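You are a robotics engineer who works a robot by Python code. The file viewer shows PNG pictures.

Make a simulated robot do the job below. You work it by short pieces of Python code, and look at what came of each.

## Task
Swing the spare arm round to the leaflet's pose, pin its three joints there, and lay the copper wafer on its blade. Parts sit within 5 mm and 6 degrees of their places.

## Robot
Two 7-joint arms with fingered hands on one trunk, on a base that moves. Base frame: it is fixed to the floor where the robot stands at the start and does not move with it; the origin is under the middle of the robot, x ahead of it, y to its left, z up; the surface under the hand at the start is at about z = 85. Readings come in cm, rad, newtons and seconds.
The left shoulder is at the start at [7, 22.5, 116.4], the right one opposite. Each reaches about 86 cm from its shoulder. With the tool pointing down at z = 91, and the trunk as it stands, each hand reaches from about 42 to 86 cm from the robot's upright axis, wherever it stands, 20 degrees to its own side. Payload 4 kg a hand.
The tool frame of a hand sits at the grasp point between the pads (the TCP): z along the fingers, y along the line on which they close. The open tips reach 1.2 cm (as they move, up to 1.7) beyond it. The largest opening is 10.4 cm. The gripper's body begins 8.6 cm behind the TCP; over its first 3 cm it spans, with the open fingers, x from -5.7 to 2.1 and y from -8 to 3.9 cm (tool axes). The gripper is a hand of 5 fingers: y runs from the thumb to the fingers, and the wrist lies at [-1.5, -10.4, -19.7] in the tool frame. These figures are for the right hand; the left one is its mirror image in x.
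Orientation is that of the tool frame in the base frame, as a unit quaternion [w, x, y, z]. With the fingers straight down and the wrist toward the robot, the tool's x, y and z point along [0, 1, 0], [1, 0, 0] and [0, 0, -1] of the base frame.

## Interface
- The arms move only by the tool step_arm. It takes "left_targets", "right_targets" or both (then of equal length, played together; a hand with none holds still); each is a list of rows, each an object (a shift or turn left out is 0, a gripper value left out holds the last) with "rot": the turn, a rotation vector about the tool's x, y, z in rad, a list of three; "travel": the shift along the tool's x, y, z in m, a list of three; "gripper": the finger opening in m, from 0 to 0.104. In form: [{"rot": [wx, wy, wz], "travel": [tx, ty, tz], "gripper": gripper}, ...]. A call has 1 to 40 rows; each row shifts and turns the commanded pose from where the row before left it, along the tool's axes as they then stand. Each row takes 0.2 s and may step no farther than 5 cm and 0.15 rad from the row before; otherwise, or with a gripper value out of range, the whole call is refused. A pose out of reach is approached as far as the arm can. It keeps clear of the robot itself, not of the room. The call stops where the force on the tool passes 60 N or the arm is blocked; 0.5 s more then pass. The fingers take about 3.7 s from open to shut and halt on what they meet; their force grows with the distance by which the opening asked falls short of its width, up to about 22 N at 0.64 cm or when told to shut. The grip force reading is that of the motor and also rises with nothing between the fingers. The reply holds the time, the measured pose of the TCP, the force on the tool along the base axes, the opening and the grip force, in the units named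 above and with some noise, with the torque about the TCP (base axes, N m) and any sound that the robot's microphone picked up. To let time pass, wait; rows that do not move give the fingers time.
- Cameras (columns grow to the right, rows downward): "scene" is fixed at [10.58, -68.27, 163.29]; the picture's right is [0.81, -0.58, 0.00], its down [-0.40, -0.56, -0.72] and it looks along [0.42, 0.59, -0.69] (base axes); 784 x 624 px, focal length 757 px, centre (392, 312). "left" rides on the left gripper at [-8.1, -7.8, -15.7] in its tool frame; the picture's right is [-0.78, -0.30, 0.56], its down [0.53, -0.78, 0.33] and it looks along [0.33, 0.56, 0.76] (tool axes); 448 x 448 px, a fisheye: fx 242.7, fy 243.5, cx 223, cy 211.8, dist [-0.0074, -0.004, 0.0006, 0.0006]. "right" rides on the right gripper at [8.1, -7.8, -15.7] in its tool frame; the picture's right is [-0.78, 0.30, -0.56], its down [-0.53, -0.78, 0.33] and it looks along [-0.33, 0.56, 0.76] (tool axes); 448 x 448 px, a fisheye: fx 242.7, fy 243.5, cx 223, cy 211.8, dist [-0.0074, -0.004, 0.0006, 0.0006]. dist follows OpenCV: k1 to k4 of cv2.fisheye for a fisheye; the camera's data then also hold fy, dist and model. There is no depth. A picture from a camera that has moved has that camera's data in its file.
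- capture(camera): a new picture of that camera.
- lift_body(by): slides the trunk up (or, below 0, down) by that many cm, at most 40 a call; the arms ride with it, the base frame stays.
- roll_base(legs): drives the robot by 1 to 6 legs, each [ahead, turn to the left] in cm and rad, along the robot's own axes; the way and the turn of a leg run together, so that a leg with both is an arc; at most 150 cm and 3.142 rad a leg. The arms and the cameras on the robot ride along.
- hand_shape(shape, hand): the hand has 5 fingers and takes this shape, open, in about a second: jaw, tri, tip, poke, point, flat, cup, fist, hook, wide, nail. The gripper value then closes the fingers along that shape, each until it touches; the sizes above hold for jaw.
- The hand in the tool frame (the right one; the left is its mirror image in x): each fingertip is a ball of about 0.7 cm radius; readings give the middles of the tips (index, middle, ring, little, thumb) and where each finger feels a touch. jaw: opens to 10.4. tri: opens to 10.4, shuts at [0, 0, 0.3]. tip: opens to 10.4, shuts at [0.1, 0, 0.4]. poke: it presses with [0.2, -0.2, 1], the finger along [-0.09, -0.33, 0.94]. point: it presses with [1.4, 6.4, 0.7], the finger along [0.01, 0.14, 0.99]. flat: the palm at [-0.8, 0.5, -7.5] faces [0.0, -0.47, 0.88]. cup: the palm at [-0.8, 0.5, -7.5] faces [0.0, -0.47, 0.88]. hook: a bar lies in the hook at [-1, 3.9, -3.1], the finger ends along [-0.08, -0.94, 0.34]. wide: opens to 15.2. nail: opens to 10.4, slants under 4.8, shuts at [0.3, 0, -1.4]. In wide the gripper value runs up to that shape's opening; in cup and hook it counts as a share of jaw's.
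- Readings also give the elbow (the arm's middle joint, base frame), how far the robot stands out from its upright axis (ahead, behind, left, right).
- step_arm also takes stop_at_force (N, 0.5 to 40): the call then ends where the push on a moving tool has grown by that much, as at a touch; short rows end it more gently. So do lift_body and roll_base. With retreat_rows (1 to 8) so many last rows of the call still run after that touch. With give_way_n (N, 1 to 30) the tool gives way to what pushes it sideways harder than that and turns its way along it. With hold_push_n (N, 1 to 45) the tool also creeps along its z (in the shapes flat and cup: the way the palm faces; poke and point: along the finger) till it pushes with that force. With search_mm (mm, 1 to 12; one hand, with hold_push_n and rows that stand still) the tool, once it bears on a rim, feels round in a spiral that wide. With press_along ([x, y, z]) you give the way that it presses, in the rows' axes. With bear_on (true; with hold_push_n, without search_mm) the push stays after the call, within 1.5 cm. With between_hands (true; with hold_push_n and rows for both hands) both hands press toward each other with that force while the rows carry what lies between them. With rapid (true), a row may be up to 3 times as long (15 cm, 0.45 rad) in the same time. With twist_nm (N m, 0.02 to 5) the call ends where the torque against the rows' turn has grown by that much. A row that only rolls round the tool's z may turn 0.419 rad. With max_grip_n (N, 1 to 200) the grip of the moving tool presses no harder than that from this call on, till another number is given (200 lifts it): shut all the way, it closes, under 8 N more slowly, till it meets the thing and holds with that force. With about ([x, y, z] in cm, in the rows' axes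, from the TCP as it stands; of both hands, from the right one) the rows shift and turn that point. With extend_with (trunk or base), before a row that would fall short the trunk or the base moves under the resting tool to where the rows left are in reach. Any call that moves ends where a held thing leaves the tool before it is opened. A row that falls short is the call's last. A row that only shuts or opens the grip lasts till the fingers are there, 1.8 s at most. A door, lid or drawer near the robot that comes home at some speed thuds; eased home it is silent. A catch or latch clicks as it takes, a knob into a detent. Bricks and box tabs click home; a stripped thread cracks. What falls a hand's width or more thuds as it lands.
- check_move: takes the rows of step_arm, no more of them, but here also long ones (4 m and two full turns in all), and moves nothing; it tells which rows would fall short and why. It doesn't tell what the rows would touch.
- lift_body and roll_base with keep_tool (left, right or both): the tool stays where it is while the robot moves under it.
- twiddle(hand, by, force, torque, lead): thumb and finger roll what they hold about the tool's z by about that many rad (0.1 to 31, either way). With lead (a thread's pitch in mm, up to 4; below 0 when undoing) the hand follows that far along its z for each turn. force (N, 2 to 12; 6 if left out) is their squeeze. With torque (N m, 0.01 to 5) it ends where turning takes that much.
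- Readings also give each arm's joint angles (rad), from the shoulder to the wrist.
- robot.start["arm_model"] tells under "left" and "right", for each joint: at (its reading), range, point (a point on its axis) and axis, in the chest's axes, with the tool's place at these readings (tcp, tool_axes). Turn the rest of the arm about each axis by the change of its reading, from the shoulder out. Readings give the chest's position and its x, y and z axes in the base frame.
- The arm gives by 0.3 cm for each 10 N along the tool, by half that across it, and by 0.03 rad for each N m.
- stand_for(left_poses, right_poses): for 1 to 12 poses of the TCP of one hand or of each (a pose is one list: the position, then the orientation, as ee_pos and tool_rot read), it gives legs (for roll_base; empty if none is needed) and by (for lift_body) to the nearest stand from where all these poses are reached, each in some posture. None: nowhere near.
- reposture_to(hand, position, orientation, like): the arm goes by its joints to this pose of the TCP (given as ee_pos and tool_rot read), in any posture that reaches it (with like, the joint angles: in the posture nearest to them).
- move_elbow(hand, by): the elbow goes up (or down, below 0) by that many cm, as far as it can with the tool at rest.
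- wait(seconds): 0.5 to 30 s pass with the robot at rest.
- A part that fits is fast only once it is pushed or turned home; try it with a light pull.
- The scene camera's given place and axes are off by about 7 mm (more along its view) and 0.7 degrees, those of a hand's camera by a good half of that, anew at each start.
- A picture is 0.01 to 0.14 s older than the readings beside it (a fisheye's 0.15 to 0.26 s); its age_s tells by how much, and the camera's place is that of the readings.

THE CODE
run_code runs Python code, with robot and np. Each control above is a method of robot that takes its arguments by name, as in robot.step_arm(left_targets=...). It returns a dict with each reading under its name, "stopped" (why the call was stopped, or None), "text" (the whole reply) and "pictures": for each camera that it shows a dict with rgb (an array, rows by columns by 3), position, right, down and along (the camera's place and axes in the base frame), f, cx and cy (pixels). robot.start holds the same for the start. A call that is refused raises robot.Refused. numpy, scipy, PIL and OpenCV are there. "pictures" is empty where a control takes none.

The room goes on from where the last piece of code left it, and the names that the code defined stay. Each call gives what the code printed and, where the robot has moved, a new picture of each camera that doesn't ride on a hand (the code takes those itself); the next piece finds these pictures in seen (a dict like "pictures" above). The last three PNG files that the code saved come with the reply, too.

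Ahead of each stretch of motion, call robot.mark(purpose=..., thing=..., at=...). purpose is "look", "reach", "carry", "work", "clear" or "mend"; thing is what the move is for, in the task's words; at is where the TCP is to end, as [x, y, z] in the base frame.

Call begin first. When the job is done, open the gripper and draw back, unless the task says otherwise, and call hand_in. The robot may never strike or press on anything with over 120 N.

Request:
begin()

```text
The code runs in /workdir/runs/start0.
time: 0.0
left_ee_pos: [52.78, 7.58, 113.8]
left_tool_rot: [0.0, 0.707, 0.707, 0.0]
left_wrist_force: [0.0, 0.5, -0.8]
left_torque: [-0.04, 0.03, -0.02]
left_width: 10.37
left_grip_force: 0.2
left_shape: jaw
left_fingertips: [[-0.5, 5.74, 0.29], [1.14, 5.86, 0.36], [2.78, 6.05, -0.03], [4.26, 5.7, -1.9], [-0.03, -5.93, 0.21]]
left_joint angles: [1.491, 0.396, -0.904, 1.862, 0.969, -2.011, 1.098]
left_elbow: [37.97, 34.01, 115.14]
right_ee_pos: [44.84, -30.09, 123.66]
right_tool_rot: [0.0, 0.707, 0.707, 0.0]
right_wrist_force: [0.0, 0.1, 0.4]
right_torque: [0.01, 0.01, 0.01]
right_width: 10.34
right_grip_force: 0.1
right_shape: jaw
right_fingertips: [[0.53, 5.77, 0.37], [-1.11, 5.86, 0.39], [-2.79, 5.9, -0.04], [-4.25, 5.67, -1.98], [0.01, -5.93, 0.19]]
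right_joint angles: [0.03, 2.264, 0.469, 1.936, 2.028, -1.157, 0.637]
right_elbow: [8.22, -47.08, 138.13]
trunk travel left (down, up): [-65.9, 28.1]
robot x, y, heading: [0.12, -0.07, 0.004]
stands out: [60.4, 27.0, 41.2, 55.4]
chest position: [0.16, -0.05, 116.34]
chest axes: [[1.0, 0.0, -0.0002], [0.0, 1.0, 0.0001], [0.0002, -0.0001, 1.0]]
at 0 s; pictures: scene
```

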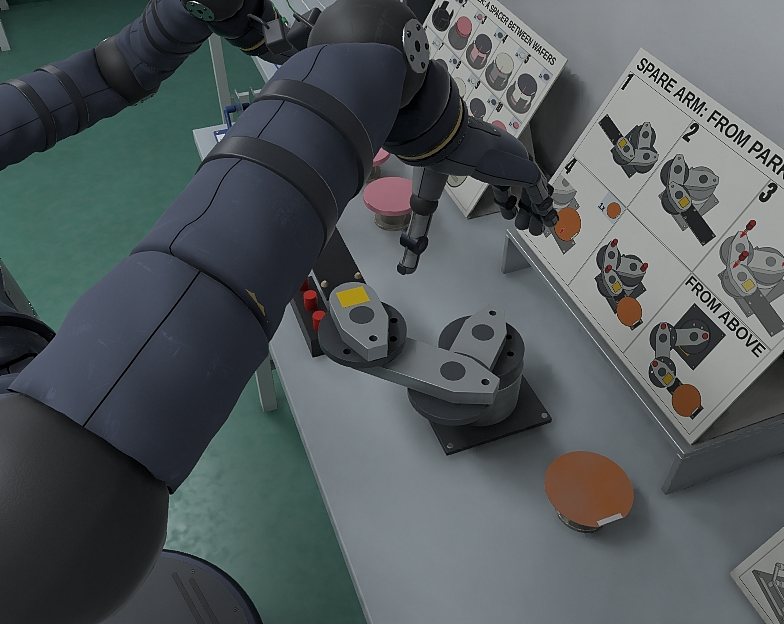

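```python
from PIL import Image
import cv2, json
def save(p,name,scale=1):
    im=Image.fromarray(p['rgb'])
    if scale!=1: im=im.resize((int(im.width*scale),int(im.height*scale)),Image.LANCZOS)
    im.save(name)
print(robot.start.keys())
print(json.dumps(robot.start['arm_model'],default=str))
P={}
for c in ['left','right','scene']:
    r=robot.capture(camera=c); P[c]=r['pictures'][c]
    print({k:v for k,v in P[c].items() if k!='rgb'})
save(P['left'],'l.png',2);save(P['right'],'r.png',2);save(P['scene'],'s.png',2)
```

```text
dict_keys(['stopped', 'text', 'time', 'left_ee_pos', 'left_tool_rot', 'left_wrist_force', 'left_torque', 'left_width', 'left_grip_force', 'left_shape', 'left_fingertips', 'left_joint angles', 'left_elbow', 'right_ee_pos', 'right_tool_rot', 'right_wrist_force', 'right_torque', 'right_width', 'right_grip_force', 'right_shape', 'right_fingertips', 'right_joint angles', 'right_elbow', 'trunk travel left (down, up)', 'robot x, y, heading', 'stands out', 'chest position', 'chest axes', 'pictures', 'arm_model'])
{"left": {"at": [1.48999, 0.39567, -0.90478, 1.86139, 0.96883, -2.0101, 1.09746], "range": [[-1.15192, 2.96706], [-0.40143, 2.56563], [-2.56563, 2.56563], [0.03491, 2.51327], [-2.86234, 2.86234], [-2.00713, 2.00713], [-3.00197, 3.00197]], "point": [[6.98, 15.51, 0.01], [6.98, 22.51, 0.01], [16.09, 26.33, -0.73], [38.04, 33.78, -1.26], [40.73, 26.11, 4.77], [42.28, 9.13, 17.16], [45.59, 9.13, 12.77]], "axis": [[0.0, -1.0, 0.0001], [0.0805, 0.0001, 0.9968], [-0.9198, -0.3854, 0.0743], [0.174, -0.5702, -0.8029], [-0.0734, 0.8055, -0.588], [-0.7108, -0.4558, -0.5357], [-0.6019, 0.0001, 0.7986]], "slides": [false, false, false, false, false, false, false], "tcp": [52.72, 7.62, -2.56], "tool_axes": [[0.0001, 1.0, -0.0001], [1.0, -0.0001, 0.0001], [0.0001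, -0.0001, -1.0]]}, "right": {"at": [0.02915, 2.26404, 0.47019, 1.93609, 2.02842, -1.1568, 0.63774], "range": [[-1.15192, 2.96706], [-0.40143, 2.56563], [-2.56563, 2.56563], [0.03491, 2.51327], [-2.86234, 2.86234], [-2.00713, 2.00713], [-3.00197, 3.00197]], "point": [[6.98, -15.49, 0.01], [6.98, -22.49, 0.01], [6.79, -30.1, 6.33], [8.12, -47.29, 21.84], [16.95, -43.11, 24.51], [34.43, -31.62, 27.07], [37.74, -31.62, 22.68]], "axis": [[0.0, -1.0, 0.0001], [-0.9996, 0.0, -0.0294], [-0.0188, -0.7691, 0.6388], [-0.473, 0.5698, 0.6721], [0.8295, 0.5451, 0.1216], [0.4755, -0.8034, 0.3584], [0.6019, 0.0, -0.7985]], "slides": [false, false, false, false, false, false, false], "tcp": [44.88, -30.12, 7.35], "tool_axes": [[-0.0001, 1.0, 0.0], [1.0, 0.0001, 0.0001], [0.0001, 0.0, -1.0]]}}
{'position': array([ 44.98,  -0.53, 129.63]), 'right': array([-0.2961, -0.7754, -0.5579]), 'down': array([-0.7768,  0.5354, -0.3317]), 'along': array([ 0.5558,  0.3351, -0.7607]), 'f': 242.7, 'cx': 223.0, 'cy': 211.8, 'fy': 243.5, 'dist': array([-0.0074, -0.004 ,  0.0006,  0.0006]), 'model': 'fisheye', 'age_s': 0.201}
{'position': array([ 37.13, -21.94, 139.3 ]), 'right': array([ 0.2968, -0.7762,  0.5564]), 'down': array([-0.7769, -0.535 , -0.332 ]), 'along': array([ 0.5554, -0.3336, -0.7617]), 'f': 242.7, 'cx': 223.0, 'cy': 211.8, 'fy': 243.5, 'dist': array([-0.0074, -0.004 ,  0.0006,  0.0006]), 'model': 'fisheye', 'age_s': 0.185}
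{'position': array([ 10.58, -68.27, 163.29]), 'right': array([ 0.8128, -0.5825,  0.    ]), 'down': array([-0.4021, -0.5611, -0.7235]), 'along': array([ 0.4214,  0.588 , -0.6904]), 'f': 756.6, 'cx': 392.0, 'cy': 312.0, 'age_s': 0.115}
at 0 s; pictures: l.png, r.png, s.png
```

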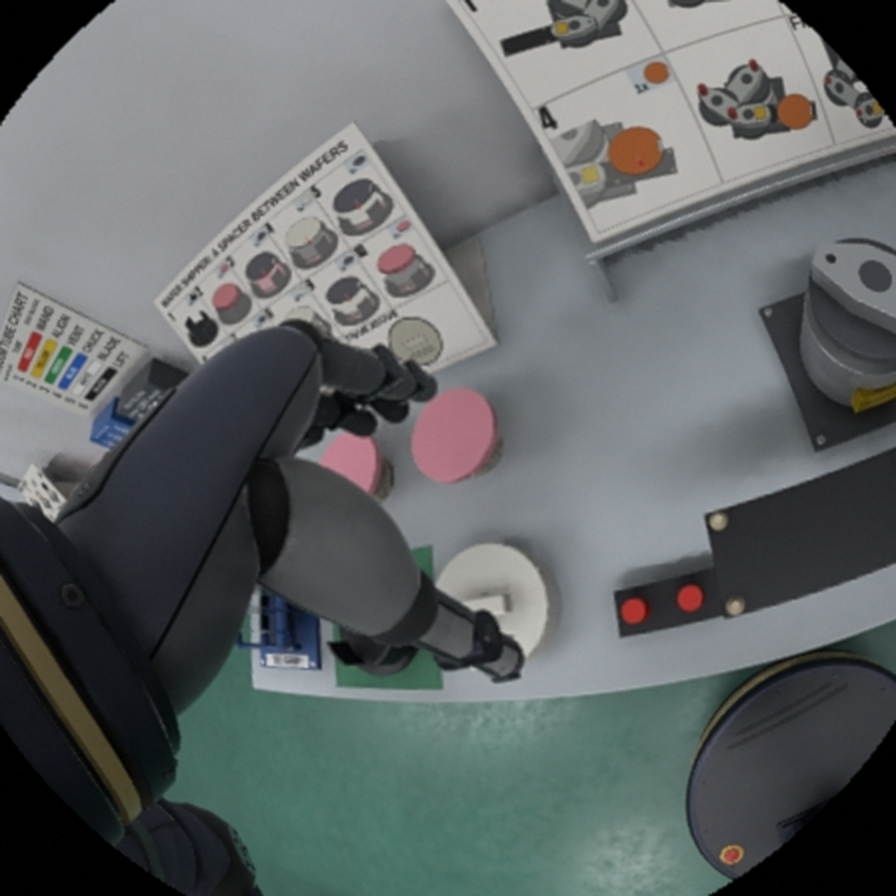

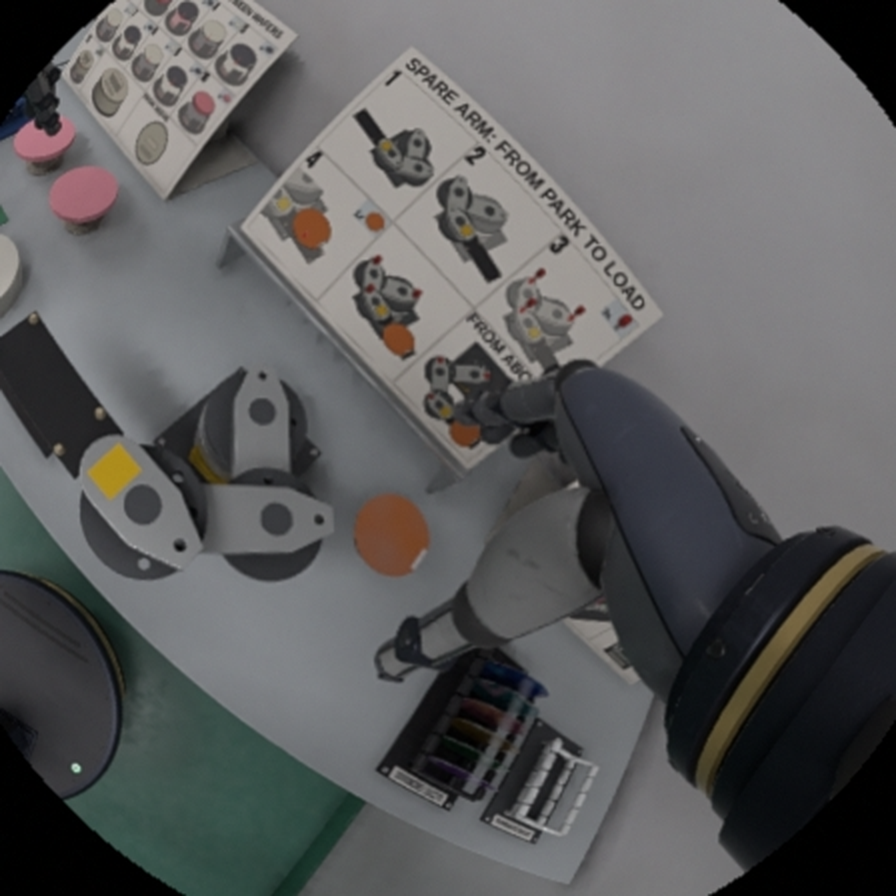

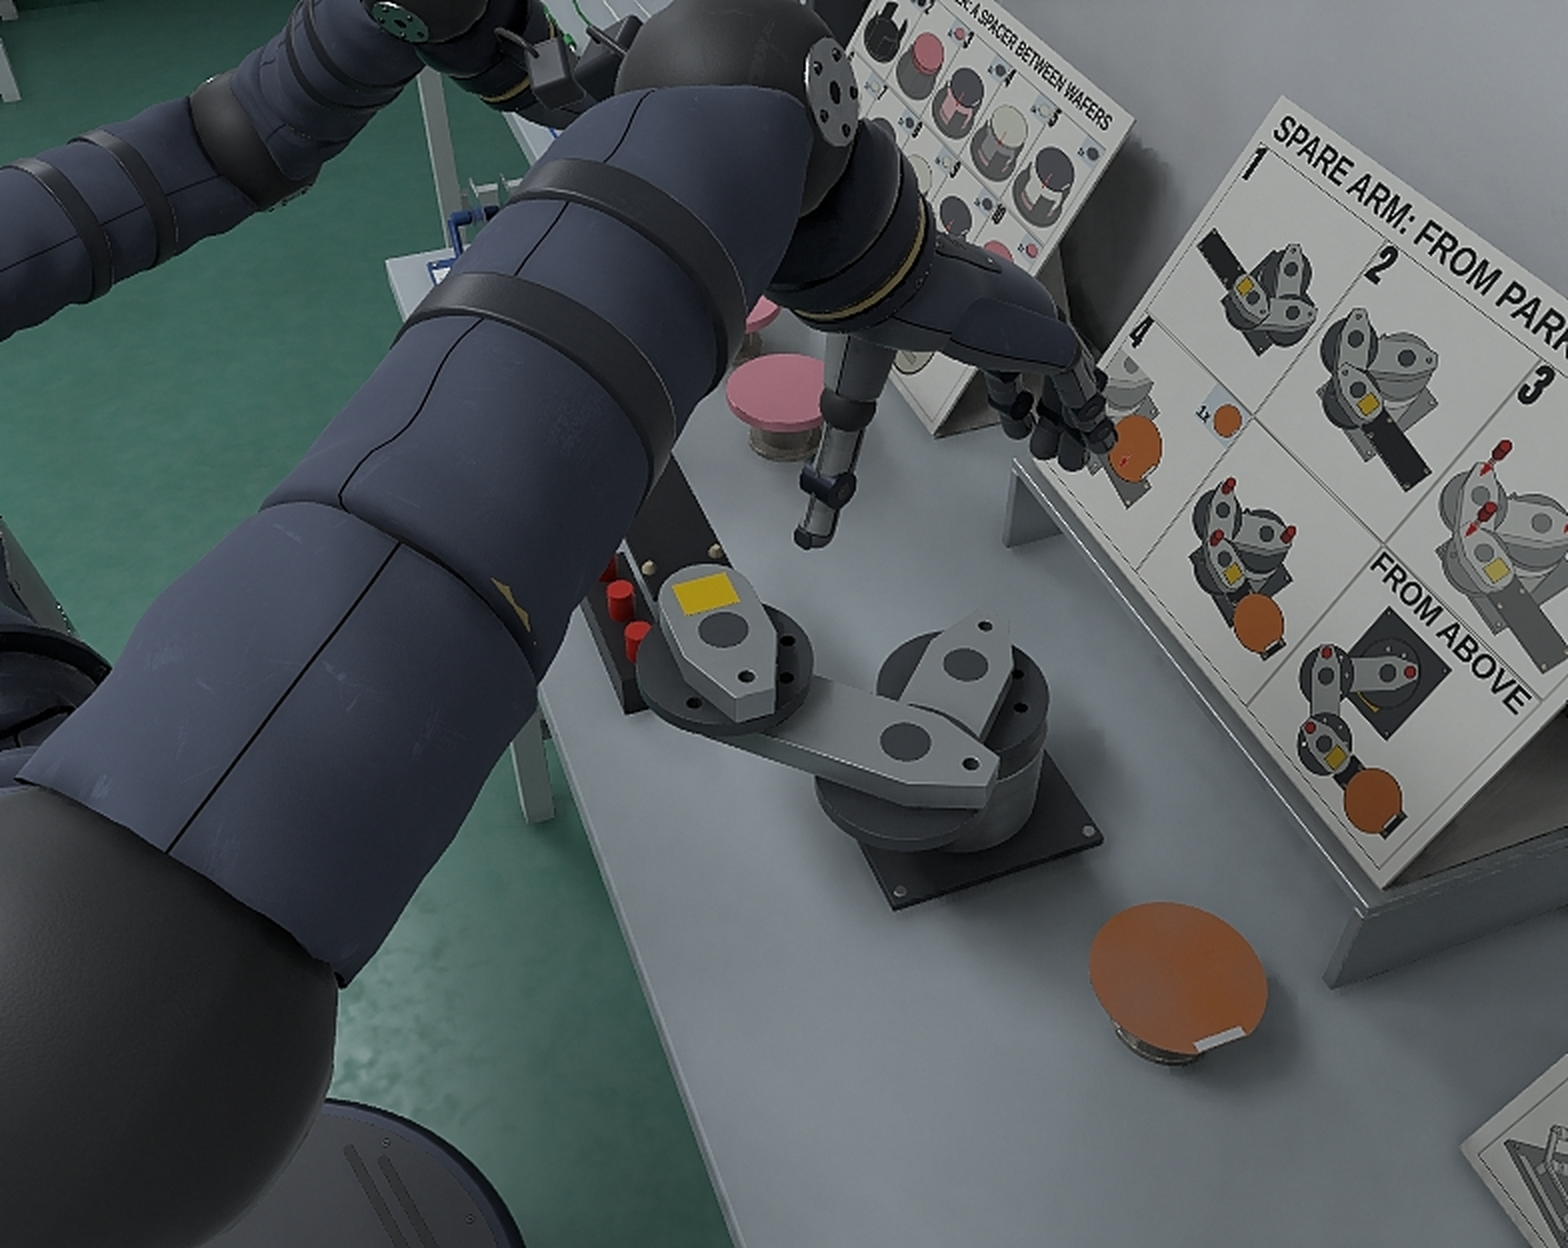

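```python
from scipy.spatial.transform import Rotation as Rot
from scipy.optimize import least_squares
np.set_printoptions(precision=3,suppress=True,linewidth=160)
def cap(c,n=1):
    ps=[robot.capture(camera=c)['pictures'][c] for i in range(n)]
    p=dict(ps[-1])
    p['rgb']=np.clip(np.mean([q['rgb'].astype(float) for q in ps],0)+.5,0,255).astype(np.uint8)
    for k in ['position','right','down','along']:
        p[k]=np.mean([q[k] for q in ps],0)
    return p
def camR(p): return np.array([p['right'],p['down'],p['along']],float)
def proj(p,X):
    X=np.asarray(X,float); d=(X-p['position'])@camR(p).T
    if p.get('model')=='fisheye':
        r=np.hypot(d[...,0],d[...,1])+1e-12; th=np.arctan2(r,d[...,2]); k=p['dist']
        td=th*(1+k[0]*th**2+k[1]*th**4+k[2]*th**6+k[3]*th**8)
        return np.stack([p['f']*td*d[...,0]/r+p['cx'],p['fy']*td*d[...,1]/r+p['cy']],-1)
    return np.stack([p['f']*d[...,0]/d[...,2]+p['cx'],p['f']*d[...,1]/d[...,2]+p['cy']],-1)
def ray(p,uv):
    u,v=uv
    if p.get('model')=='fisheye':
        x=(u-p['cx'])/p['f'];y=(v-p['cy'])/p['fy'];td=np.hypot(x,y)+1e-12;th=td;k=p['dist']
        for i in range(20): th=td/(1+k[0]*th**2+k[1]*th**4+k[2]*th**6+k[3]*th**8)
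        d=np.array([np.sin(th)*x/td,np.sin(th)*y/td,np.cos(th)])
    else:
        d=np.array([(u-p['cx'])/p['f'],(v-p['cy'])/p['f'],1])
    d=d@camR(p); return d/np.linalg.norm(d)
def onz(p,uv,z):
    d=ray(p,uv);o=np.array(p['position']);return o+d*(z-o[2])/d[2]
def tri(obs):
    A=np.zeros((3,3));b=np.zeros(3)
    for p,uv in obs:
        d=ray(p,uv);M=np.eye(3)-np.outer(d,d);A+=M;b+=M@p['position']
    X=np.linalg.solve(A,b)
    return X,[np.round(proj(p,X)-uv,1) for p,uv in obs]
def crop(p,box,s,name=None,gamma=1.0,grid=0):
    x0,y0,x1,y1=box
    im=p['rgb'][y0:y1,x0:x1]
    im=(255*(im/255.)**gamma).astype(np.uint8)
    im=cv2.resize(im,None,fx=s,fy=s,interpolation=cv2.INTER_CUBIC)
    if grid:
        for x in range((x0//grid+1)*grid,x1,grid):
            X=int((x-x0+.5)*s);cv2.line(im,(X,0),(X,8),(0,255,0),1);cv2.putText(im,str(x),(X-12,20),0,.4,(0,255,0),1)
        for y in range((y0//grid+1)*grid,y1,grid):
            Y=int((y-y0+.5)*s);cv2.line(im,(0,Y),(8,Y),(0,255,0),1);cv2.putText(im,str(y),(10,Y+4),0,.4,(0,255,0),1)
    if name: Image.fromarray(im).save(name)
    return im
S0=cap('scene',12);L0=cap('left',12);R0=cap('right',12)
crop(S0,(620,270,784,450),7,'a.png',grid=20)
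crop(S0,(280,220,570,470),5,'b.png',0.7,grid=20)
crop(S0,(530,80,784,350),5,'c.png',grid=20)
```

```text
at 0 s; pictures: a.png, b.png, c.png
```

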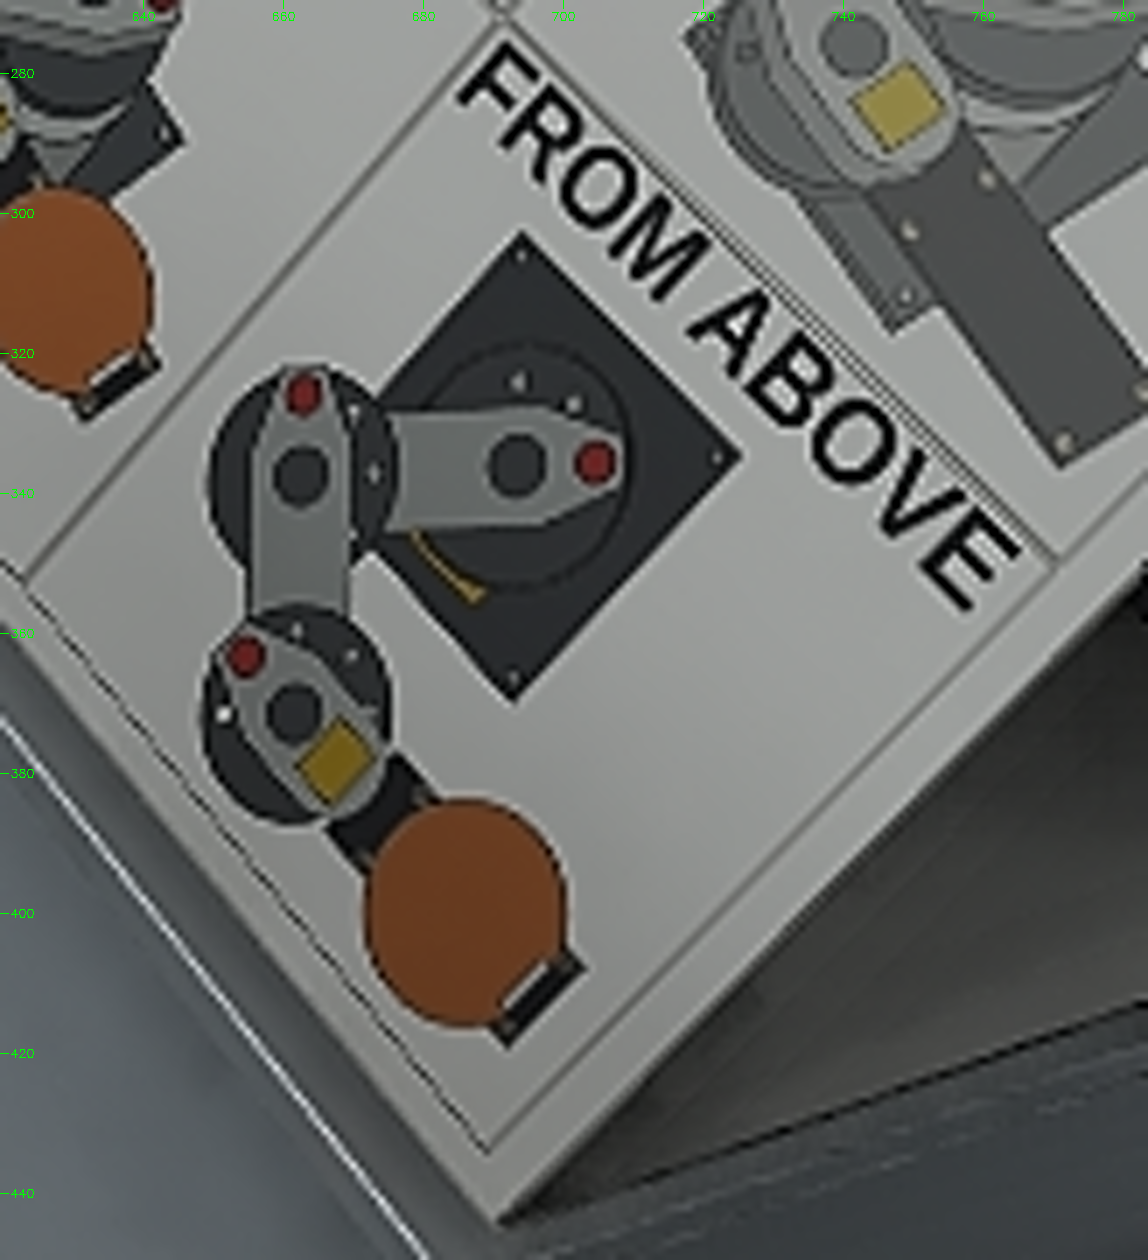

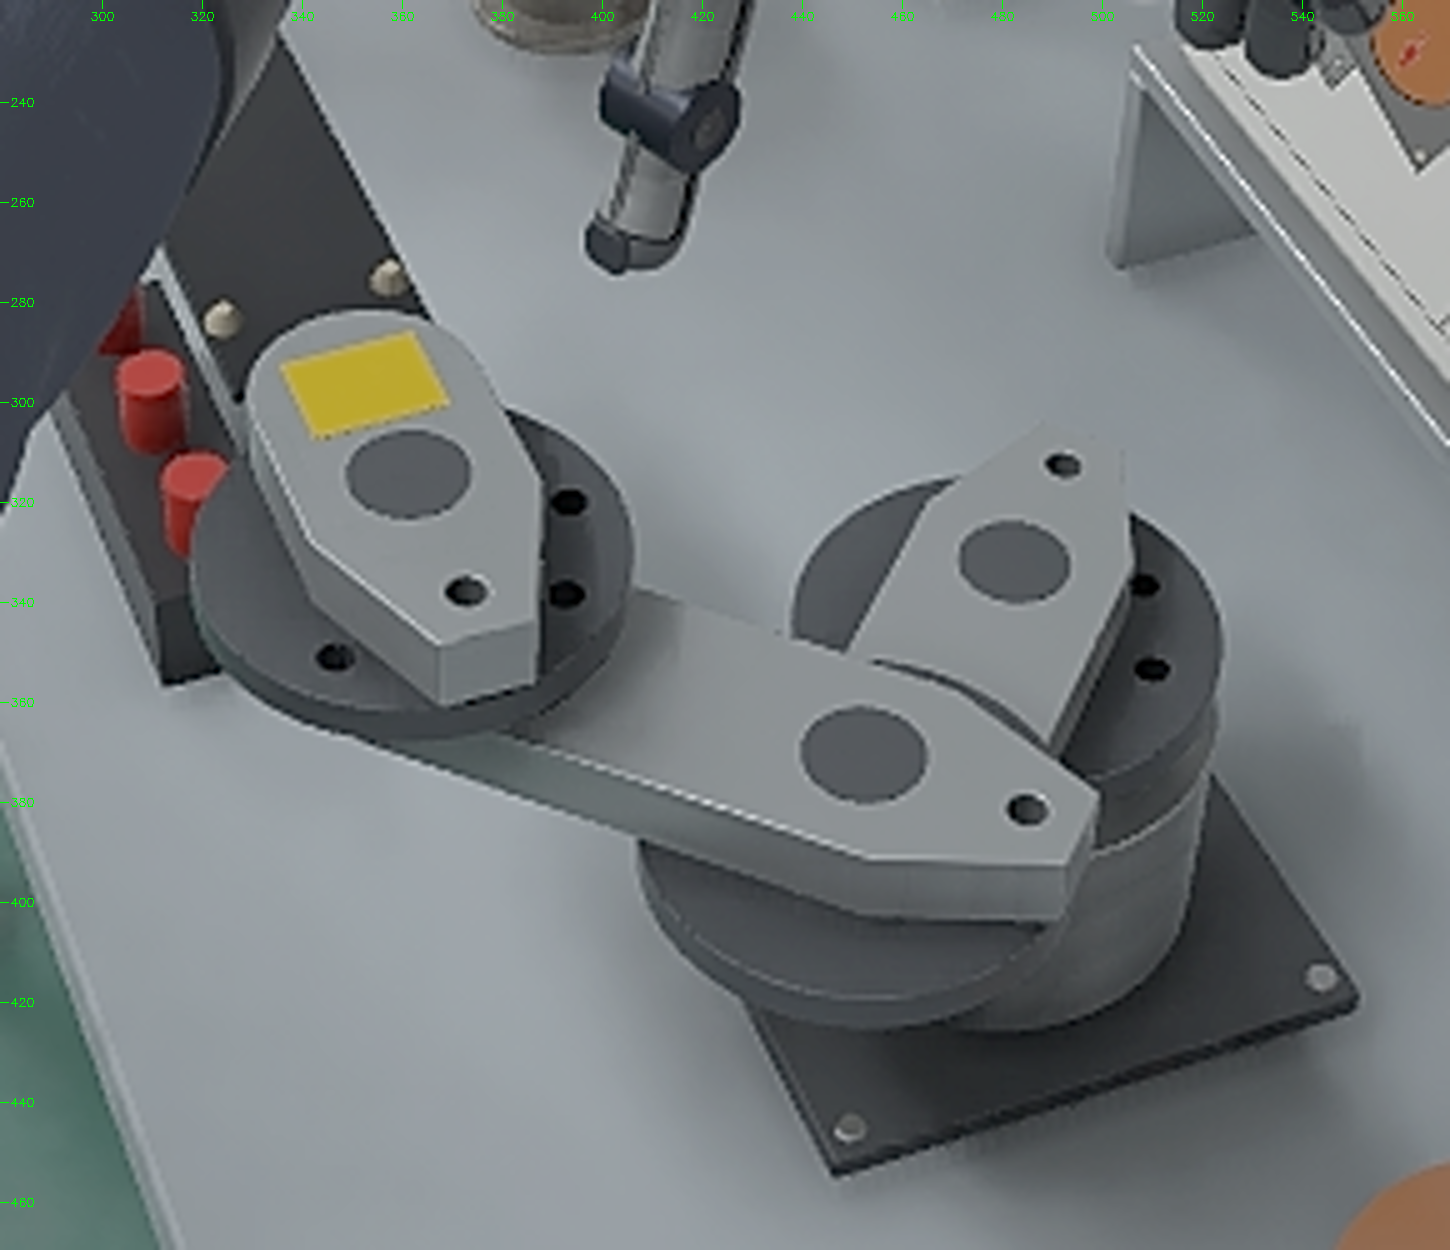

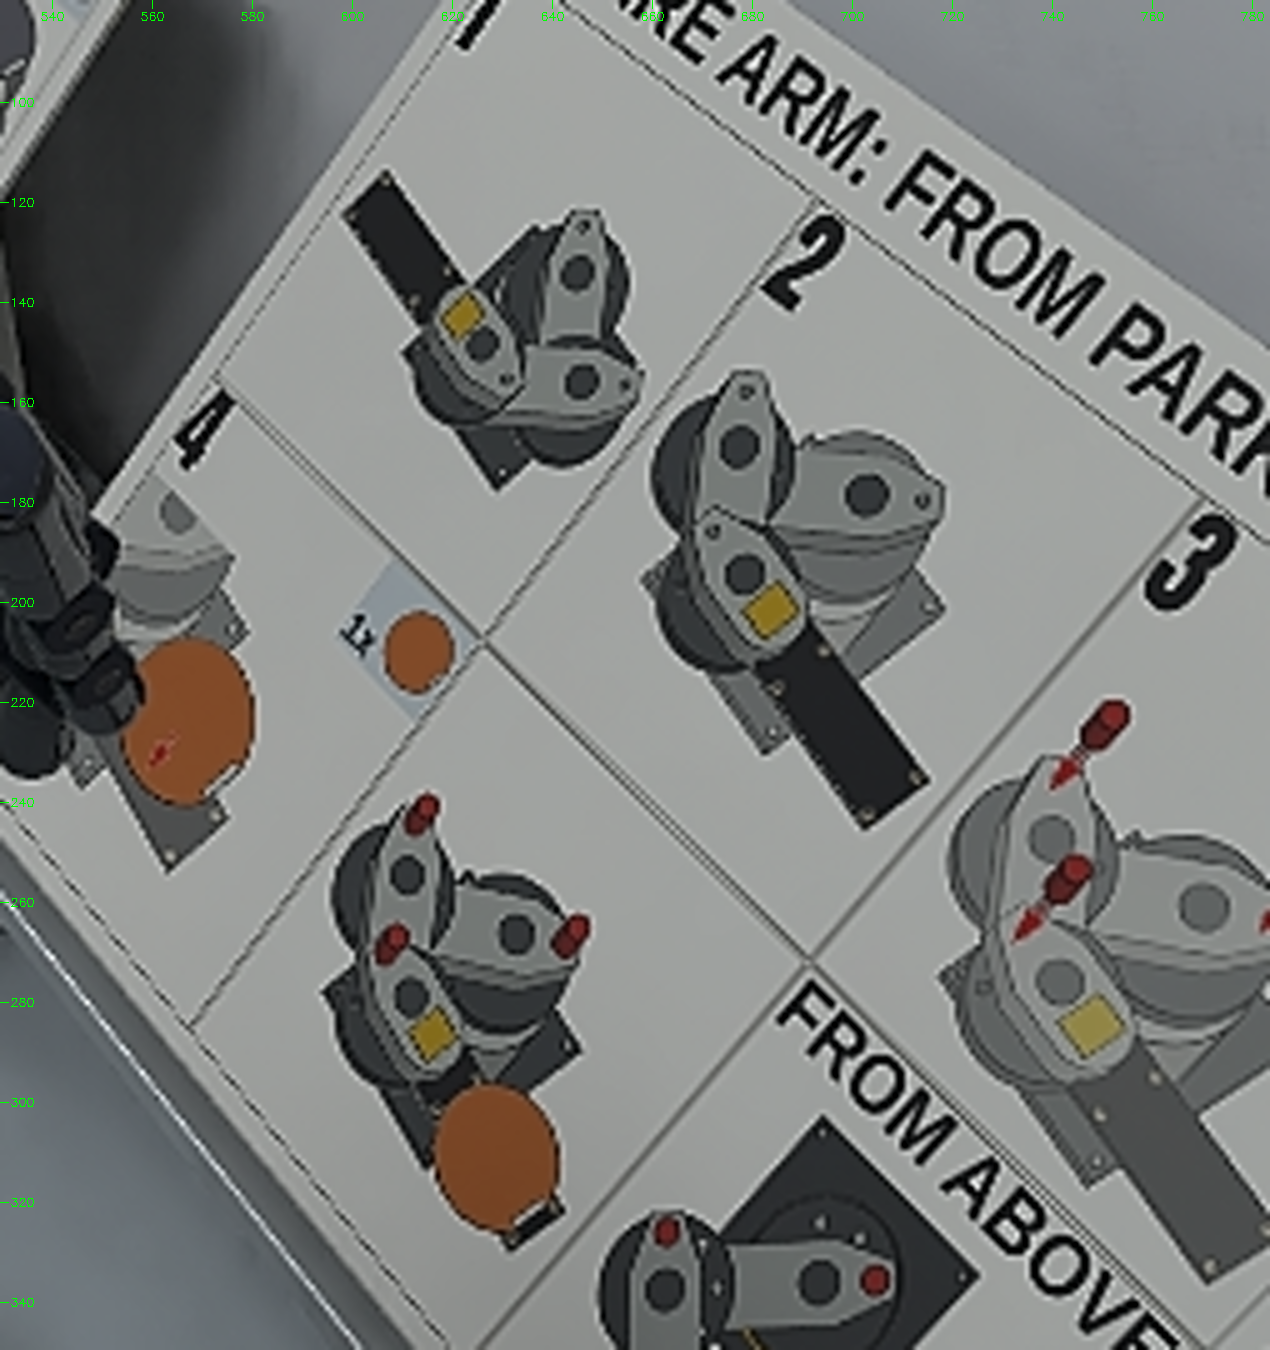

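```python
crop(R0,(0,140,230,310),6,'a.png',0.7,grid=20)
crop(L0,(280,100,448,340),6,'b.png',0.7,grid=20)
# rectify leaflet from scene via panel corners
def c2p(x,y,box,s): return np.array([box[0]+(x+.5)/s-.5,box[1]+(y+.5)/s-.5])
B=(620,270)
src=np.array([c2p(502,14,B,7),c2p(1057,560,B,7),c2p(487,1153,B,7),c2p(22,586,B,7)],np.float32)
w=450;h=450*1.0
dst=np.array([[2*w,h],[3*w,h],[3*w,2*h],[2*w,2*h]],np.float32)+30
H=cv2.getPerspectiveTransform(src,dst)
Image.fromarray(cv2.warpPerspective(S0['rgb'],H,(1420,980),flags=cv2.INTER_CUBIC)).save('c.png')
```

```text
at 0 s; pictures: a.png, b.png, c.png
```

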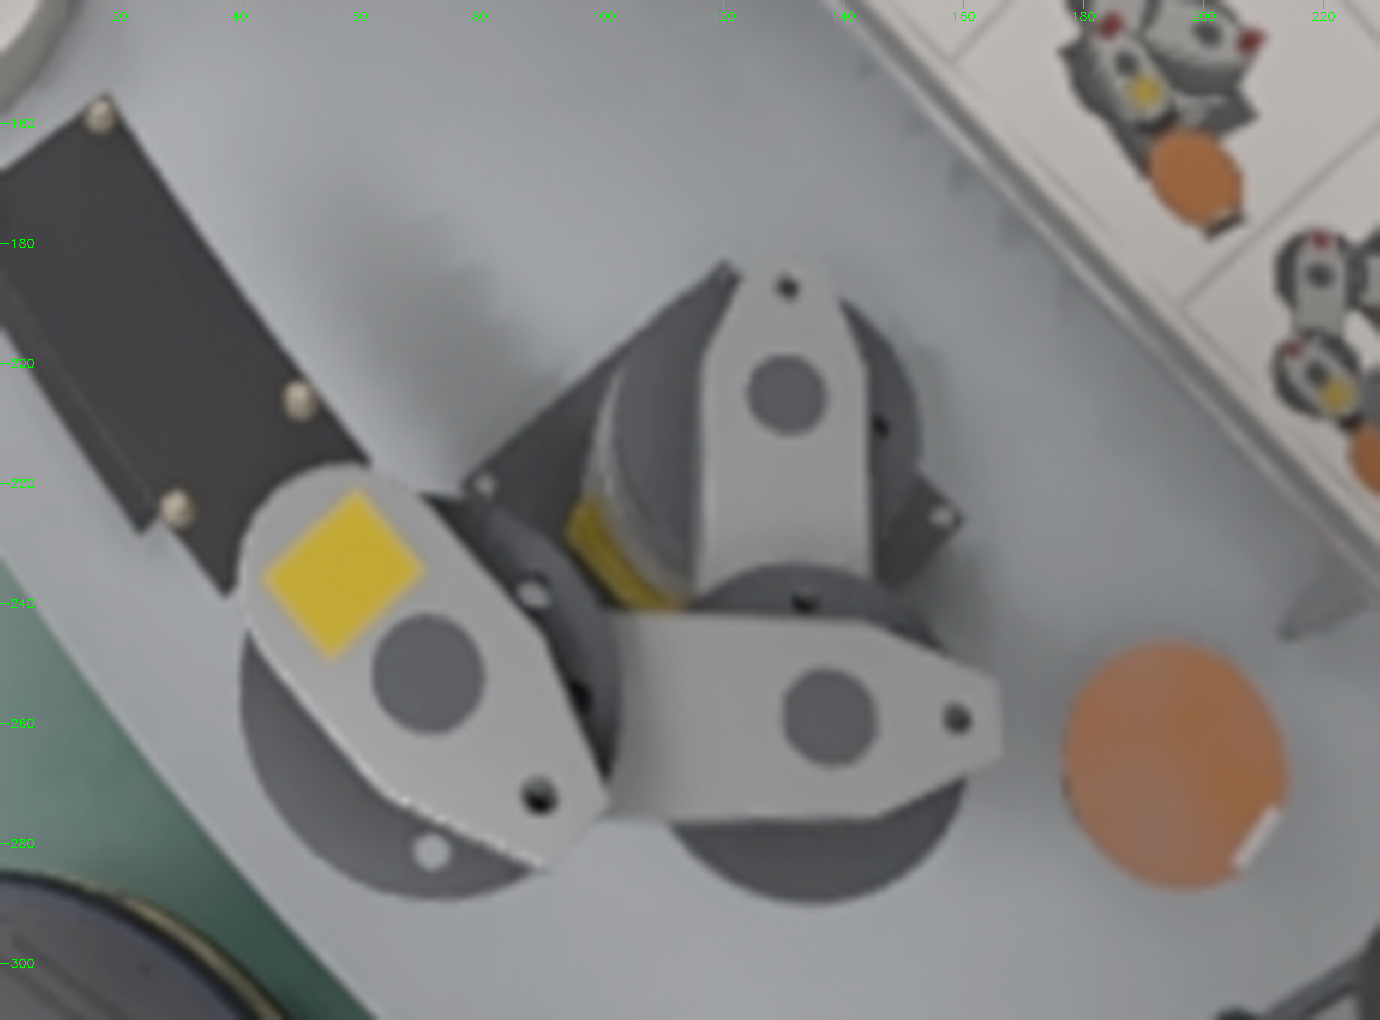

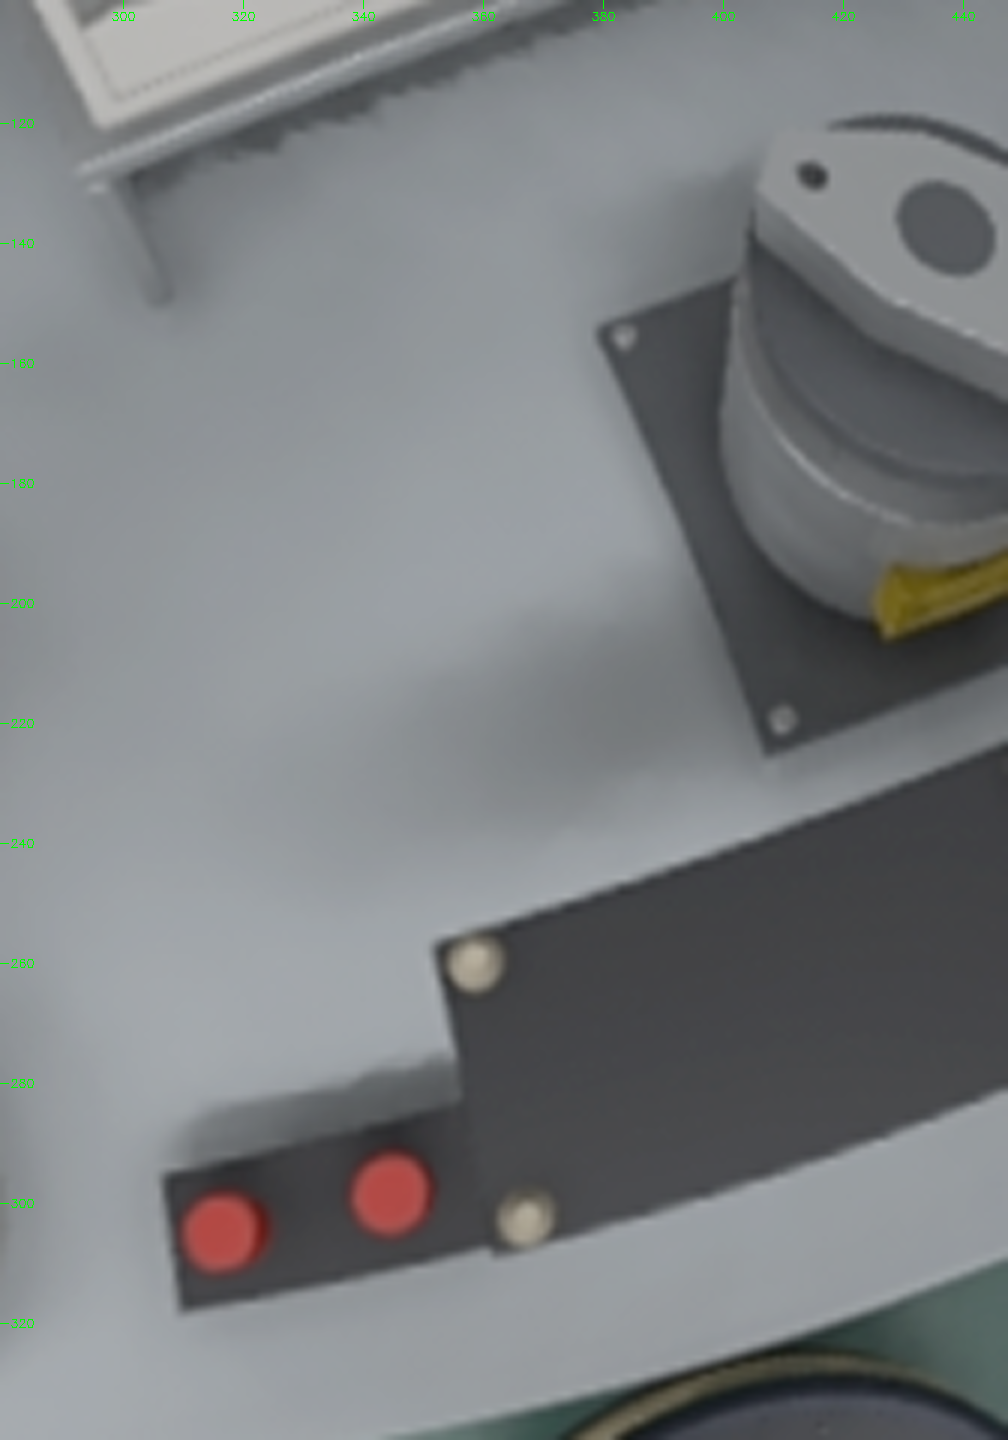

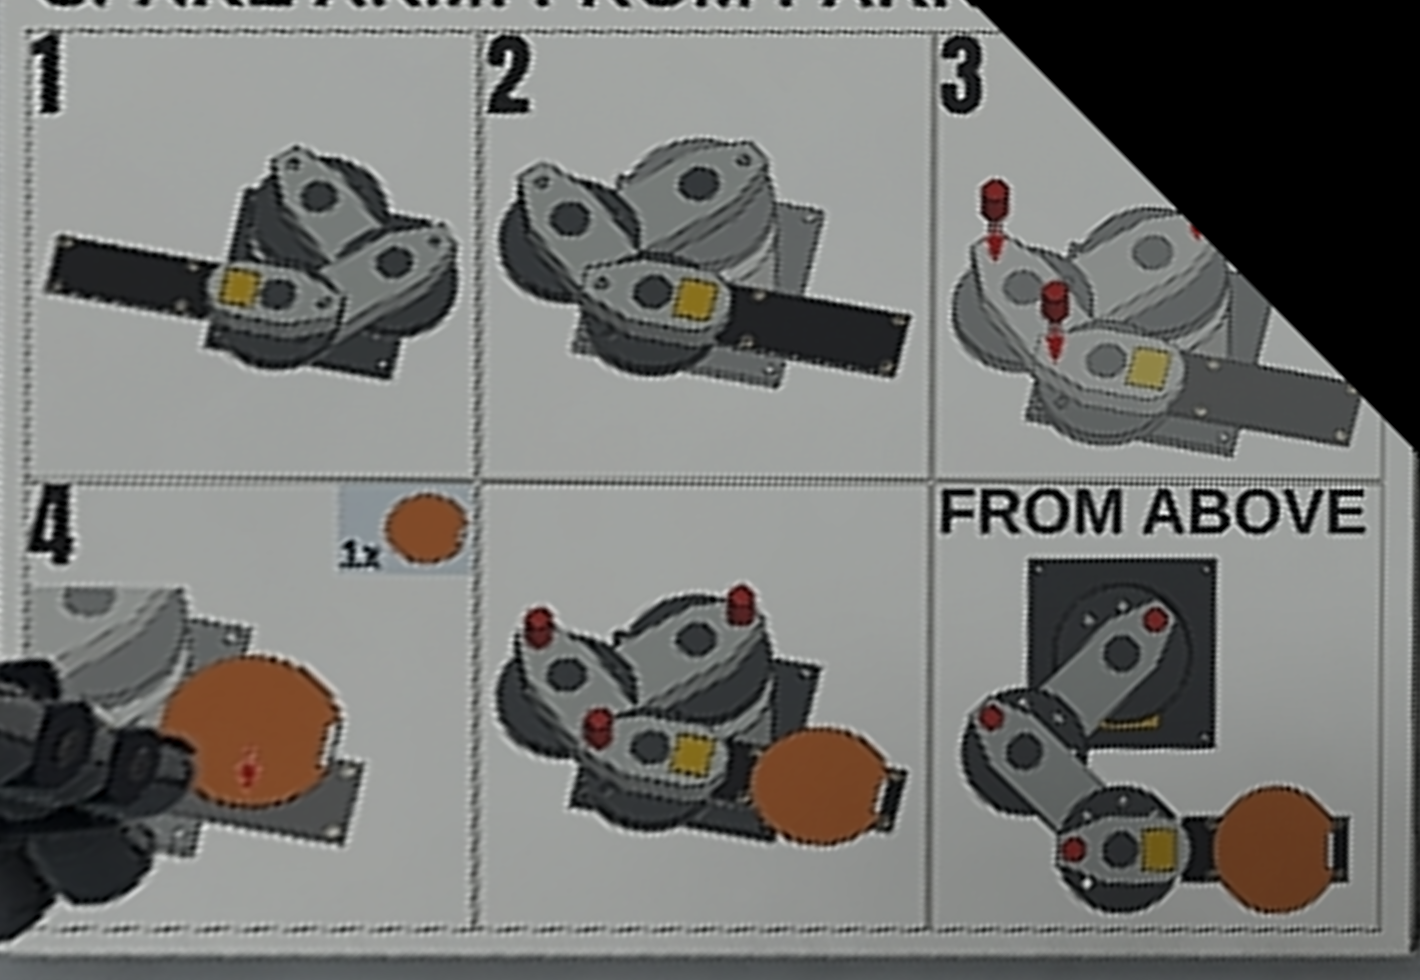

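```python
s=lambda x,y:(S0,c2p(x,y,(280,220),5))
r_=lambda x,y:(R0,c2p(x,y,(0,140),6))
l_=lambda x,y:(L0,c2p(x,y,(280,100),6))
F={'J1':[s(1014,561),r_(787,395),l_(946,228)],'h1':[s(1063,464),r_(787,287),l_(812,175)],
'J2':[s(863,754),r_(830,717)],'h2':[s(1027,809),r_(957,718)],'J3':[s(408,474),r_(428,674)],'h3':[s(466,591),r_(539,794)],
'pegA':[s(388,275),r_(299,400)],'pegB':[s(222,318),r_(176,508)],'pegC':[r_(99,115),l_(475,963)],
'scrFR':[s(1321,977),r_(941,516)],'scrNL':[r_(485,485),l_(782,719)],
'y1':[s(280,364),r_(262,577)],'y2':[s(414,331),r_(358,488)],'y3':[s(450,404),r_(425,570)],'y4':[s(315,438),r_(331,660)],
'd3a':[s(335,657),r_(432,851)],'d3b':[s(568,502),r_(533,590)],'d1':[s(1152,669),r_(880,427)],
'waf':[(S0,np.array([589,488.5])),r_(1175,765)],'flat':[(S0,np.array([609.5,519.5])),r_(1258,838)],
'shelfL':[s(1135,47),(R0,np.array([115,112.])),l_(78,170)],
}
for k,o in F.items():
    print(k,*tri(o))
for k,o in {'scrNR':s(850,1127),'scrFR':s(1321,977),'scrFL':l_(624,335),'scrNL':l_(782,719)}.items(): print(k,onz(*o,85.8))
for z in [88,89,90,91]:
    print(z,onz(*l_(220,1234),z),onz(*l_(390,1194),z),onz(*s(150,372),z),onz(*s(195,474),z))
```

```text
J1 [ 56.98  -22.145  98.101] [array([-0.9,  1.9]), array([ 0.6, -2.5]), array([1.4, 0.9])]
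h1 [ 60.226 -20.26   98.074] [array([-0.7,  1.9]), array([ 0.8, -2.8]), array([1.8, 1.3])]
J2 [ 47.499 -27.562 102.382] [array([-1.8,  0.8]), array([ 1. , -0.8])]
h2 [ 49.375 -30.726 102.226] [array([-2.3,  1.2]), array([ 1.2, -1.1])]
J3 [ 42.117 -18.439 106.729] [array([-0.7,  0.2]), array([ 0.4, -0.3])]
h3 [ 41.247 -21.852 106.464] [array([-0.9,  0.3]), array([ 0.6, -0.4])]
pegA [ 45.62  -12.399 106.392] [array([-0.6,  0.2]), array([ 0.4, -0.3])]
pegB [ 41.869 -11.307 106.236] [array([-0.1,  0.1]), array([ 0.1, -0.1])]
pegC [ 49.185  -1.378 103.104] [array([ 0.2, -0.2]), array([0.1, 0.4])]
scrFR [ 61.224 -30.177  87.212] [array([-2.7,  1.6]), array([ 1.2, -1.1])]
scrNL [ 52.797 -14.174  84.735] [array([ 0.5, -0.6]), array([0.3, 0.9])]
y1 [ 41.683 -14.124 106.996] [array([-0.1,  0.1]), array([ 0.1, -0.1])]
y2 [ 44.638 -14.924 107.002] [array([-0.7,  0.2]), array([ 0.5, -0.3])]
y3 [ 44.031 -17.21  106.821] [array([-0.8,  0.3]), array([ 0.6, -0.4])]
y4 [ 41.107 -16.4   106.801] [array([-0.2,  0.1]), array([ 0.1, -0.1])]
d3a [ 38.967 -20.238 104.484] [array([-0.5,  0.1]), array([ 0.3, -0.2])]
d3b [ 45.601 -19.393 104.627] [array([-1.3,  0.4]), array([ 0.8, -0.6])]
d1 [ 58.451 -25.534  96.406] [array([-2.1,  1.3]), array([ 1.1, -1. ])]
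waf [ 56.112 -42.173  90.023] [array([-3.2,  1.8]), array([ 1.2, -1.2])]
flat [ 54.893 -46.354  90.398] [array([-2.7,  1.5]), array([ 1., -1.])]
shelfL [76.955 -5.264 94.289] [array([1.2, 1.6]), array([-0.2, -3.6]), array([3.3, 1.7])]
scrNR [ 49.686 -26.091  85.8  ]
scrFR [ 62.614 -29.496  85.8  ]
scrFL [ 66.065 -17.703  85.8  ]
scrNL [ 52.784 -13.902  85.8  ]
88 [48.502  7.931 88.   ] [47.21   3.127 88.   ] [48.879  6.081 88.   ] [47.673  1.589 88.   ]
89 [48.417  7.728 89.   ] [47.157  3.039 89.   ] [48.371  5.093 89.   ] [47.181  0.661 89.   ]
90 [48.333  7.525 90.   ] [47.103  2.951 90.   ] [47.862  4.106 90.   ] [46.688 -0.266 90.   ]
91 [48.248  7.321 91.   ] [47.05   2.864 91.   ] [47.353  3.118 91.   ] [46.195 -1.194 91.   ]
at 0 s; pictures: none, as the robot has not moved
```

```python
from scipy.ndimage import map_coordinates, gaussian_filter
def gray(p,mode='g'):
    a=p['rgb'].astype(float)
    if mode=='g': return a.mean(2)
    if mode=='rb': return a[...,0]-a[...,2]
    if mode=='r': return a[...,0]
def edgepts(p,pts,nrm,w=2.5,sign=0,mode='g',minG=3):
    g=gray(p,mode);t=np.arange(-w,w+.01,.1);out=[];ok=[]
    for q,n in zip(pts,nrm):
        xy=q[None]+t[:,None]*n[None]
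        v=map_coordinates(g,[xy[:,1],xy[:,0]],order=1,mode='nearest')
        d=gaussian_filter(v,5,order=1,mode='nearest')*10
        dd=np.abs(d) if sign==0 else d*sign
        i=np.argmax(dd);out.append(xy[i]);ok.append(dd[i]>minG and 3<i<len(t)-4)
    return np.array(out),np.array(ok)
def fitcircle(p,uv,z,rad,sign=1,mode='g',w=2.5,n=48,arc=(0,360),it=3):
    c=onz(p,uv,z)
    a=np.radians(np.linspace(arc[0],arc[1],n,endpoint=False));U=np.c_[np.cos(a),np.sin(a),0*a]
    for k in range(it):
        q=proj(p,c+rad*U);T=proj(p,c+rad*U+.01*np.c_[-U[:,1],U[:,0],0*a])-q
        N=np.c_[T[:,1],-T[:,0]];N/=np.linalg.norm(N,axis=1)[:,None]
        N*=np.sign(np.sum(N*(q-proj(p,c)),1))[:,None]
        e,ok=edgepts(p,q,N,w,sign,mode)
        X=np.array([onz(p,u,z) for u in e[ok]])
        f=least_squares(lambda v:np.hypot(X[:,0]-v[0],X[:,1]-v[1])-v[2],[c[0],c[1],rad],loss='soft_l1',f_scale=.02)
        c=np.array([f.x[0],f.x[1],z]);rad=f.x[2]
    return proj(p,c),c,rad,np.median(np.abs(f.fun)),ok.mean()
OBS=[] # (view name, feature, uv, sigma)
V={'S0':S0,'L0':L0,'R0':R0}
S0['cam']='scene';L0['cam']='left';R0['cam']='right'
nm=lambda p:[k for k in V if V[k] is p][0]
for k,z,rad in [('J1',97,1.2),('h1',97,.38),('J2',101,1.2),('h2',101,.38),('J3',105,1.2),('h3',105,.38)]:
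    for p,uv in F[k]:
        o=fitcircle(p,uv,z,rad,w=2.5 if rad>1 else 1.8); print(k,nm(p),uv,*o)
        OBS.append((nm(p),k+'@0',o[0],.15 if rad>1 else .3))
for k,p,uv,z in [('d3_90',*s(335,657),103),('d3_-90',*s(568,502),103),('d3_-45',*s(565,594),103),('d1_a',*s(1152,669),95)]:
    print(k,fitcircle(p,uv,z,.38,w=1.8))
print(fitcircle(S0,[589,488.5],89,5,sign=-1,mode='rb',w=4))
print(fitcircle(*r_(1175,765),89,5,sign=-1,mode='rb',w=4))
crop(S0,(530,435,650,545),10,'a.png',0.7,grid=20)
crop(S0,(340,130,450,290),8,'b.png',0.7,grid=20)
crop(R0,(160,160,320,360),6,'c.png',0.7,grid=20)
```

```text
J1 S0 [482.4 331.8] [482.38  331.959] [ 58.045 -21.202  97.   ] 1.4045912683923543 0.014524432587339597 1.0
J1 R0 [130.75  205.417] [130.715 205.273] [ 57.019 -22.284  97.   ] 1.339721995978608 0.014488071036007688 1.0
J1 L0 [437.25  137.583] [437.31  137.451] [ 57.666 -22.845  97.   ] 1.4492155093650534 0.015689920139729918 1.0
h1 S0 [492.2 312.4] [492.214 312.746] [ 61.3  -19.31  97.  ] 0.4376378691097778 0.01792794284688634 1.0
h1 R0 [130.75  187.417] [130.834 187.503] [ 60.205 -20.427  97.   ] 0.344557451087152 0.012934935955405291 1.0
h1 L0 [414.917 128.75 ] [414.994 128.745] [ 61.099 -20.889  97.   ] 0.43219198703859546 0.0063296123876569466 1.0
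J2 S0 [452.2 370.4] [452.339 370.499] [ 48.575 -26.681 101.   ] 1.4112502568109466 0.014209024230271261 1.0
J2 R0 [137.917 259.083] [137.867 259.105] [ 47.672 -27.686 101.   ] 1.3488222130489445 0.01108488239310046 1.0
h2 S0 [485.  381.4] [484.935 381.665] [ 50.432 -30.015 101.   ] 0.4407925769143946 0.012424045685223706 1.0
h2 R0 [159.083 259.25 ] [159.015 259.304] [ 49.492 -30.902 101.   ] 0.4085294189341213 0.012813170085735737 1.0
J3 S0 [361.2 314.4] [361.264 314.43 ] [ 43.161 -16.939 105.   ] 1.41745959617692 0.016872712213390706 1.0
J3 R0 [ 70.917 251.917] [ 70.832 251.833] [ 42.318 -18.207 105.   ] 1.3676783168115438 0.008443724805632824 1.0
h3 S0 [372.8 337.8] [372.734 337.971] [ 42.12  -20.698 105.   ] 0.4420774277400058 0.013297773517530198 1.0
h3 R0 [ 89.417 271.917] [ 89.418 272.157] [ 41.311 -21.823 105.   ] 0.4204806669014802 0.010531579150468595 1.0
d3_90 (array([346.633, 351.158]), array([ 39.733, -19.063, 103.   ]), np.float64(0.418281750300078), np.float64(0.014602392369218287), np.float64(1.0))
d3_-90 (array([393.261, 320.096]), array([ 46.726, -18.08 , 103.   ]), np.float64(0.4306222169633408), np.float64(0.015256465251070633), np.float64(1.0))
d3_-45 (array([392.399, 338.521]), array([ 44.933, -20.411, 103.   ]), np.float64(0.4499089771944669), np.float64(0.014629240764316792), np.float64(0.9583333333333334))
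d1_a (array([509.935, 353.515]), array([ 59.794, -24.631,  95.   ]), np.float64(0.41422177585786457), np.float64(0.014662246588191485), np.float64(1.0))
(array([588.222, 486.907]), array([ 57.299, -41.65 ,  89.   ]), np.float64(5.021530207574102), np.float64(0.012238126091220991), np.float64(1.0))
(array([196.043, 266.926]), array([ 56.199, -42.545,  89.   ]), np.float64(4.919984652348519), np.float64(0.021204152127330733), np.float64(1.0))
at 0 s; pictures: a.png, b.png, c.png
```

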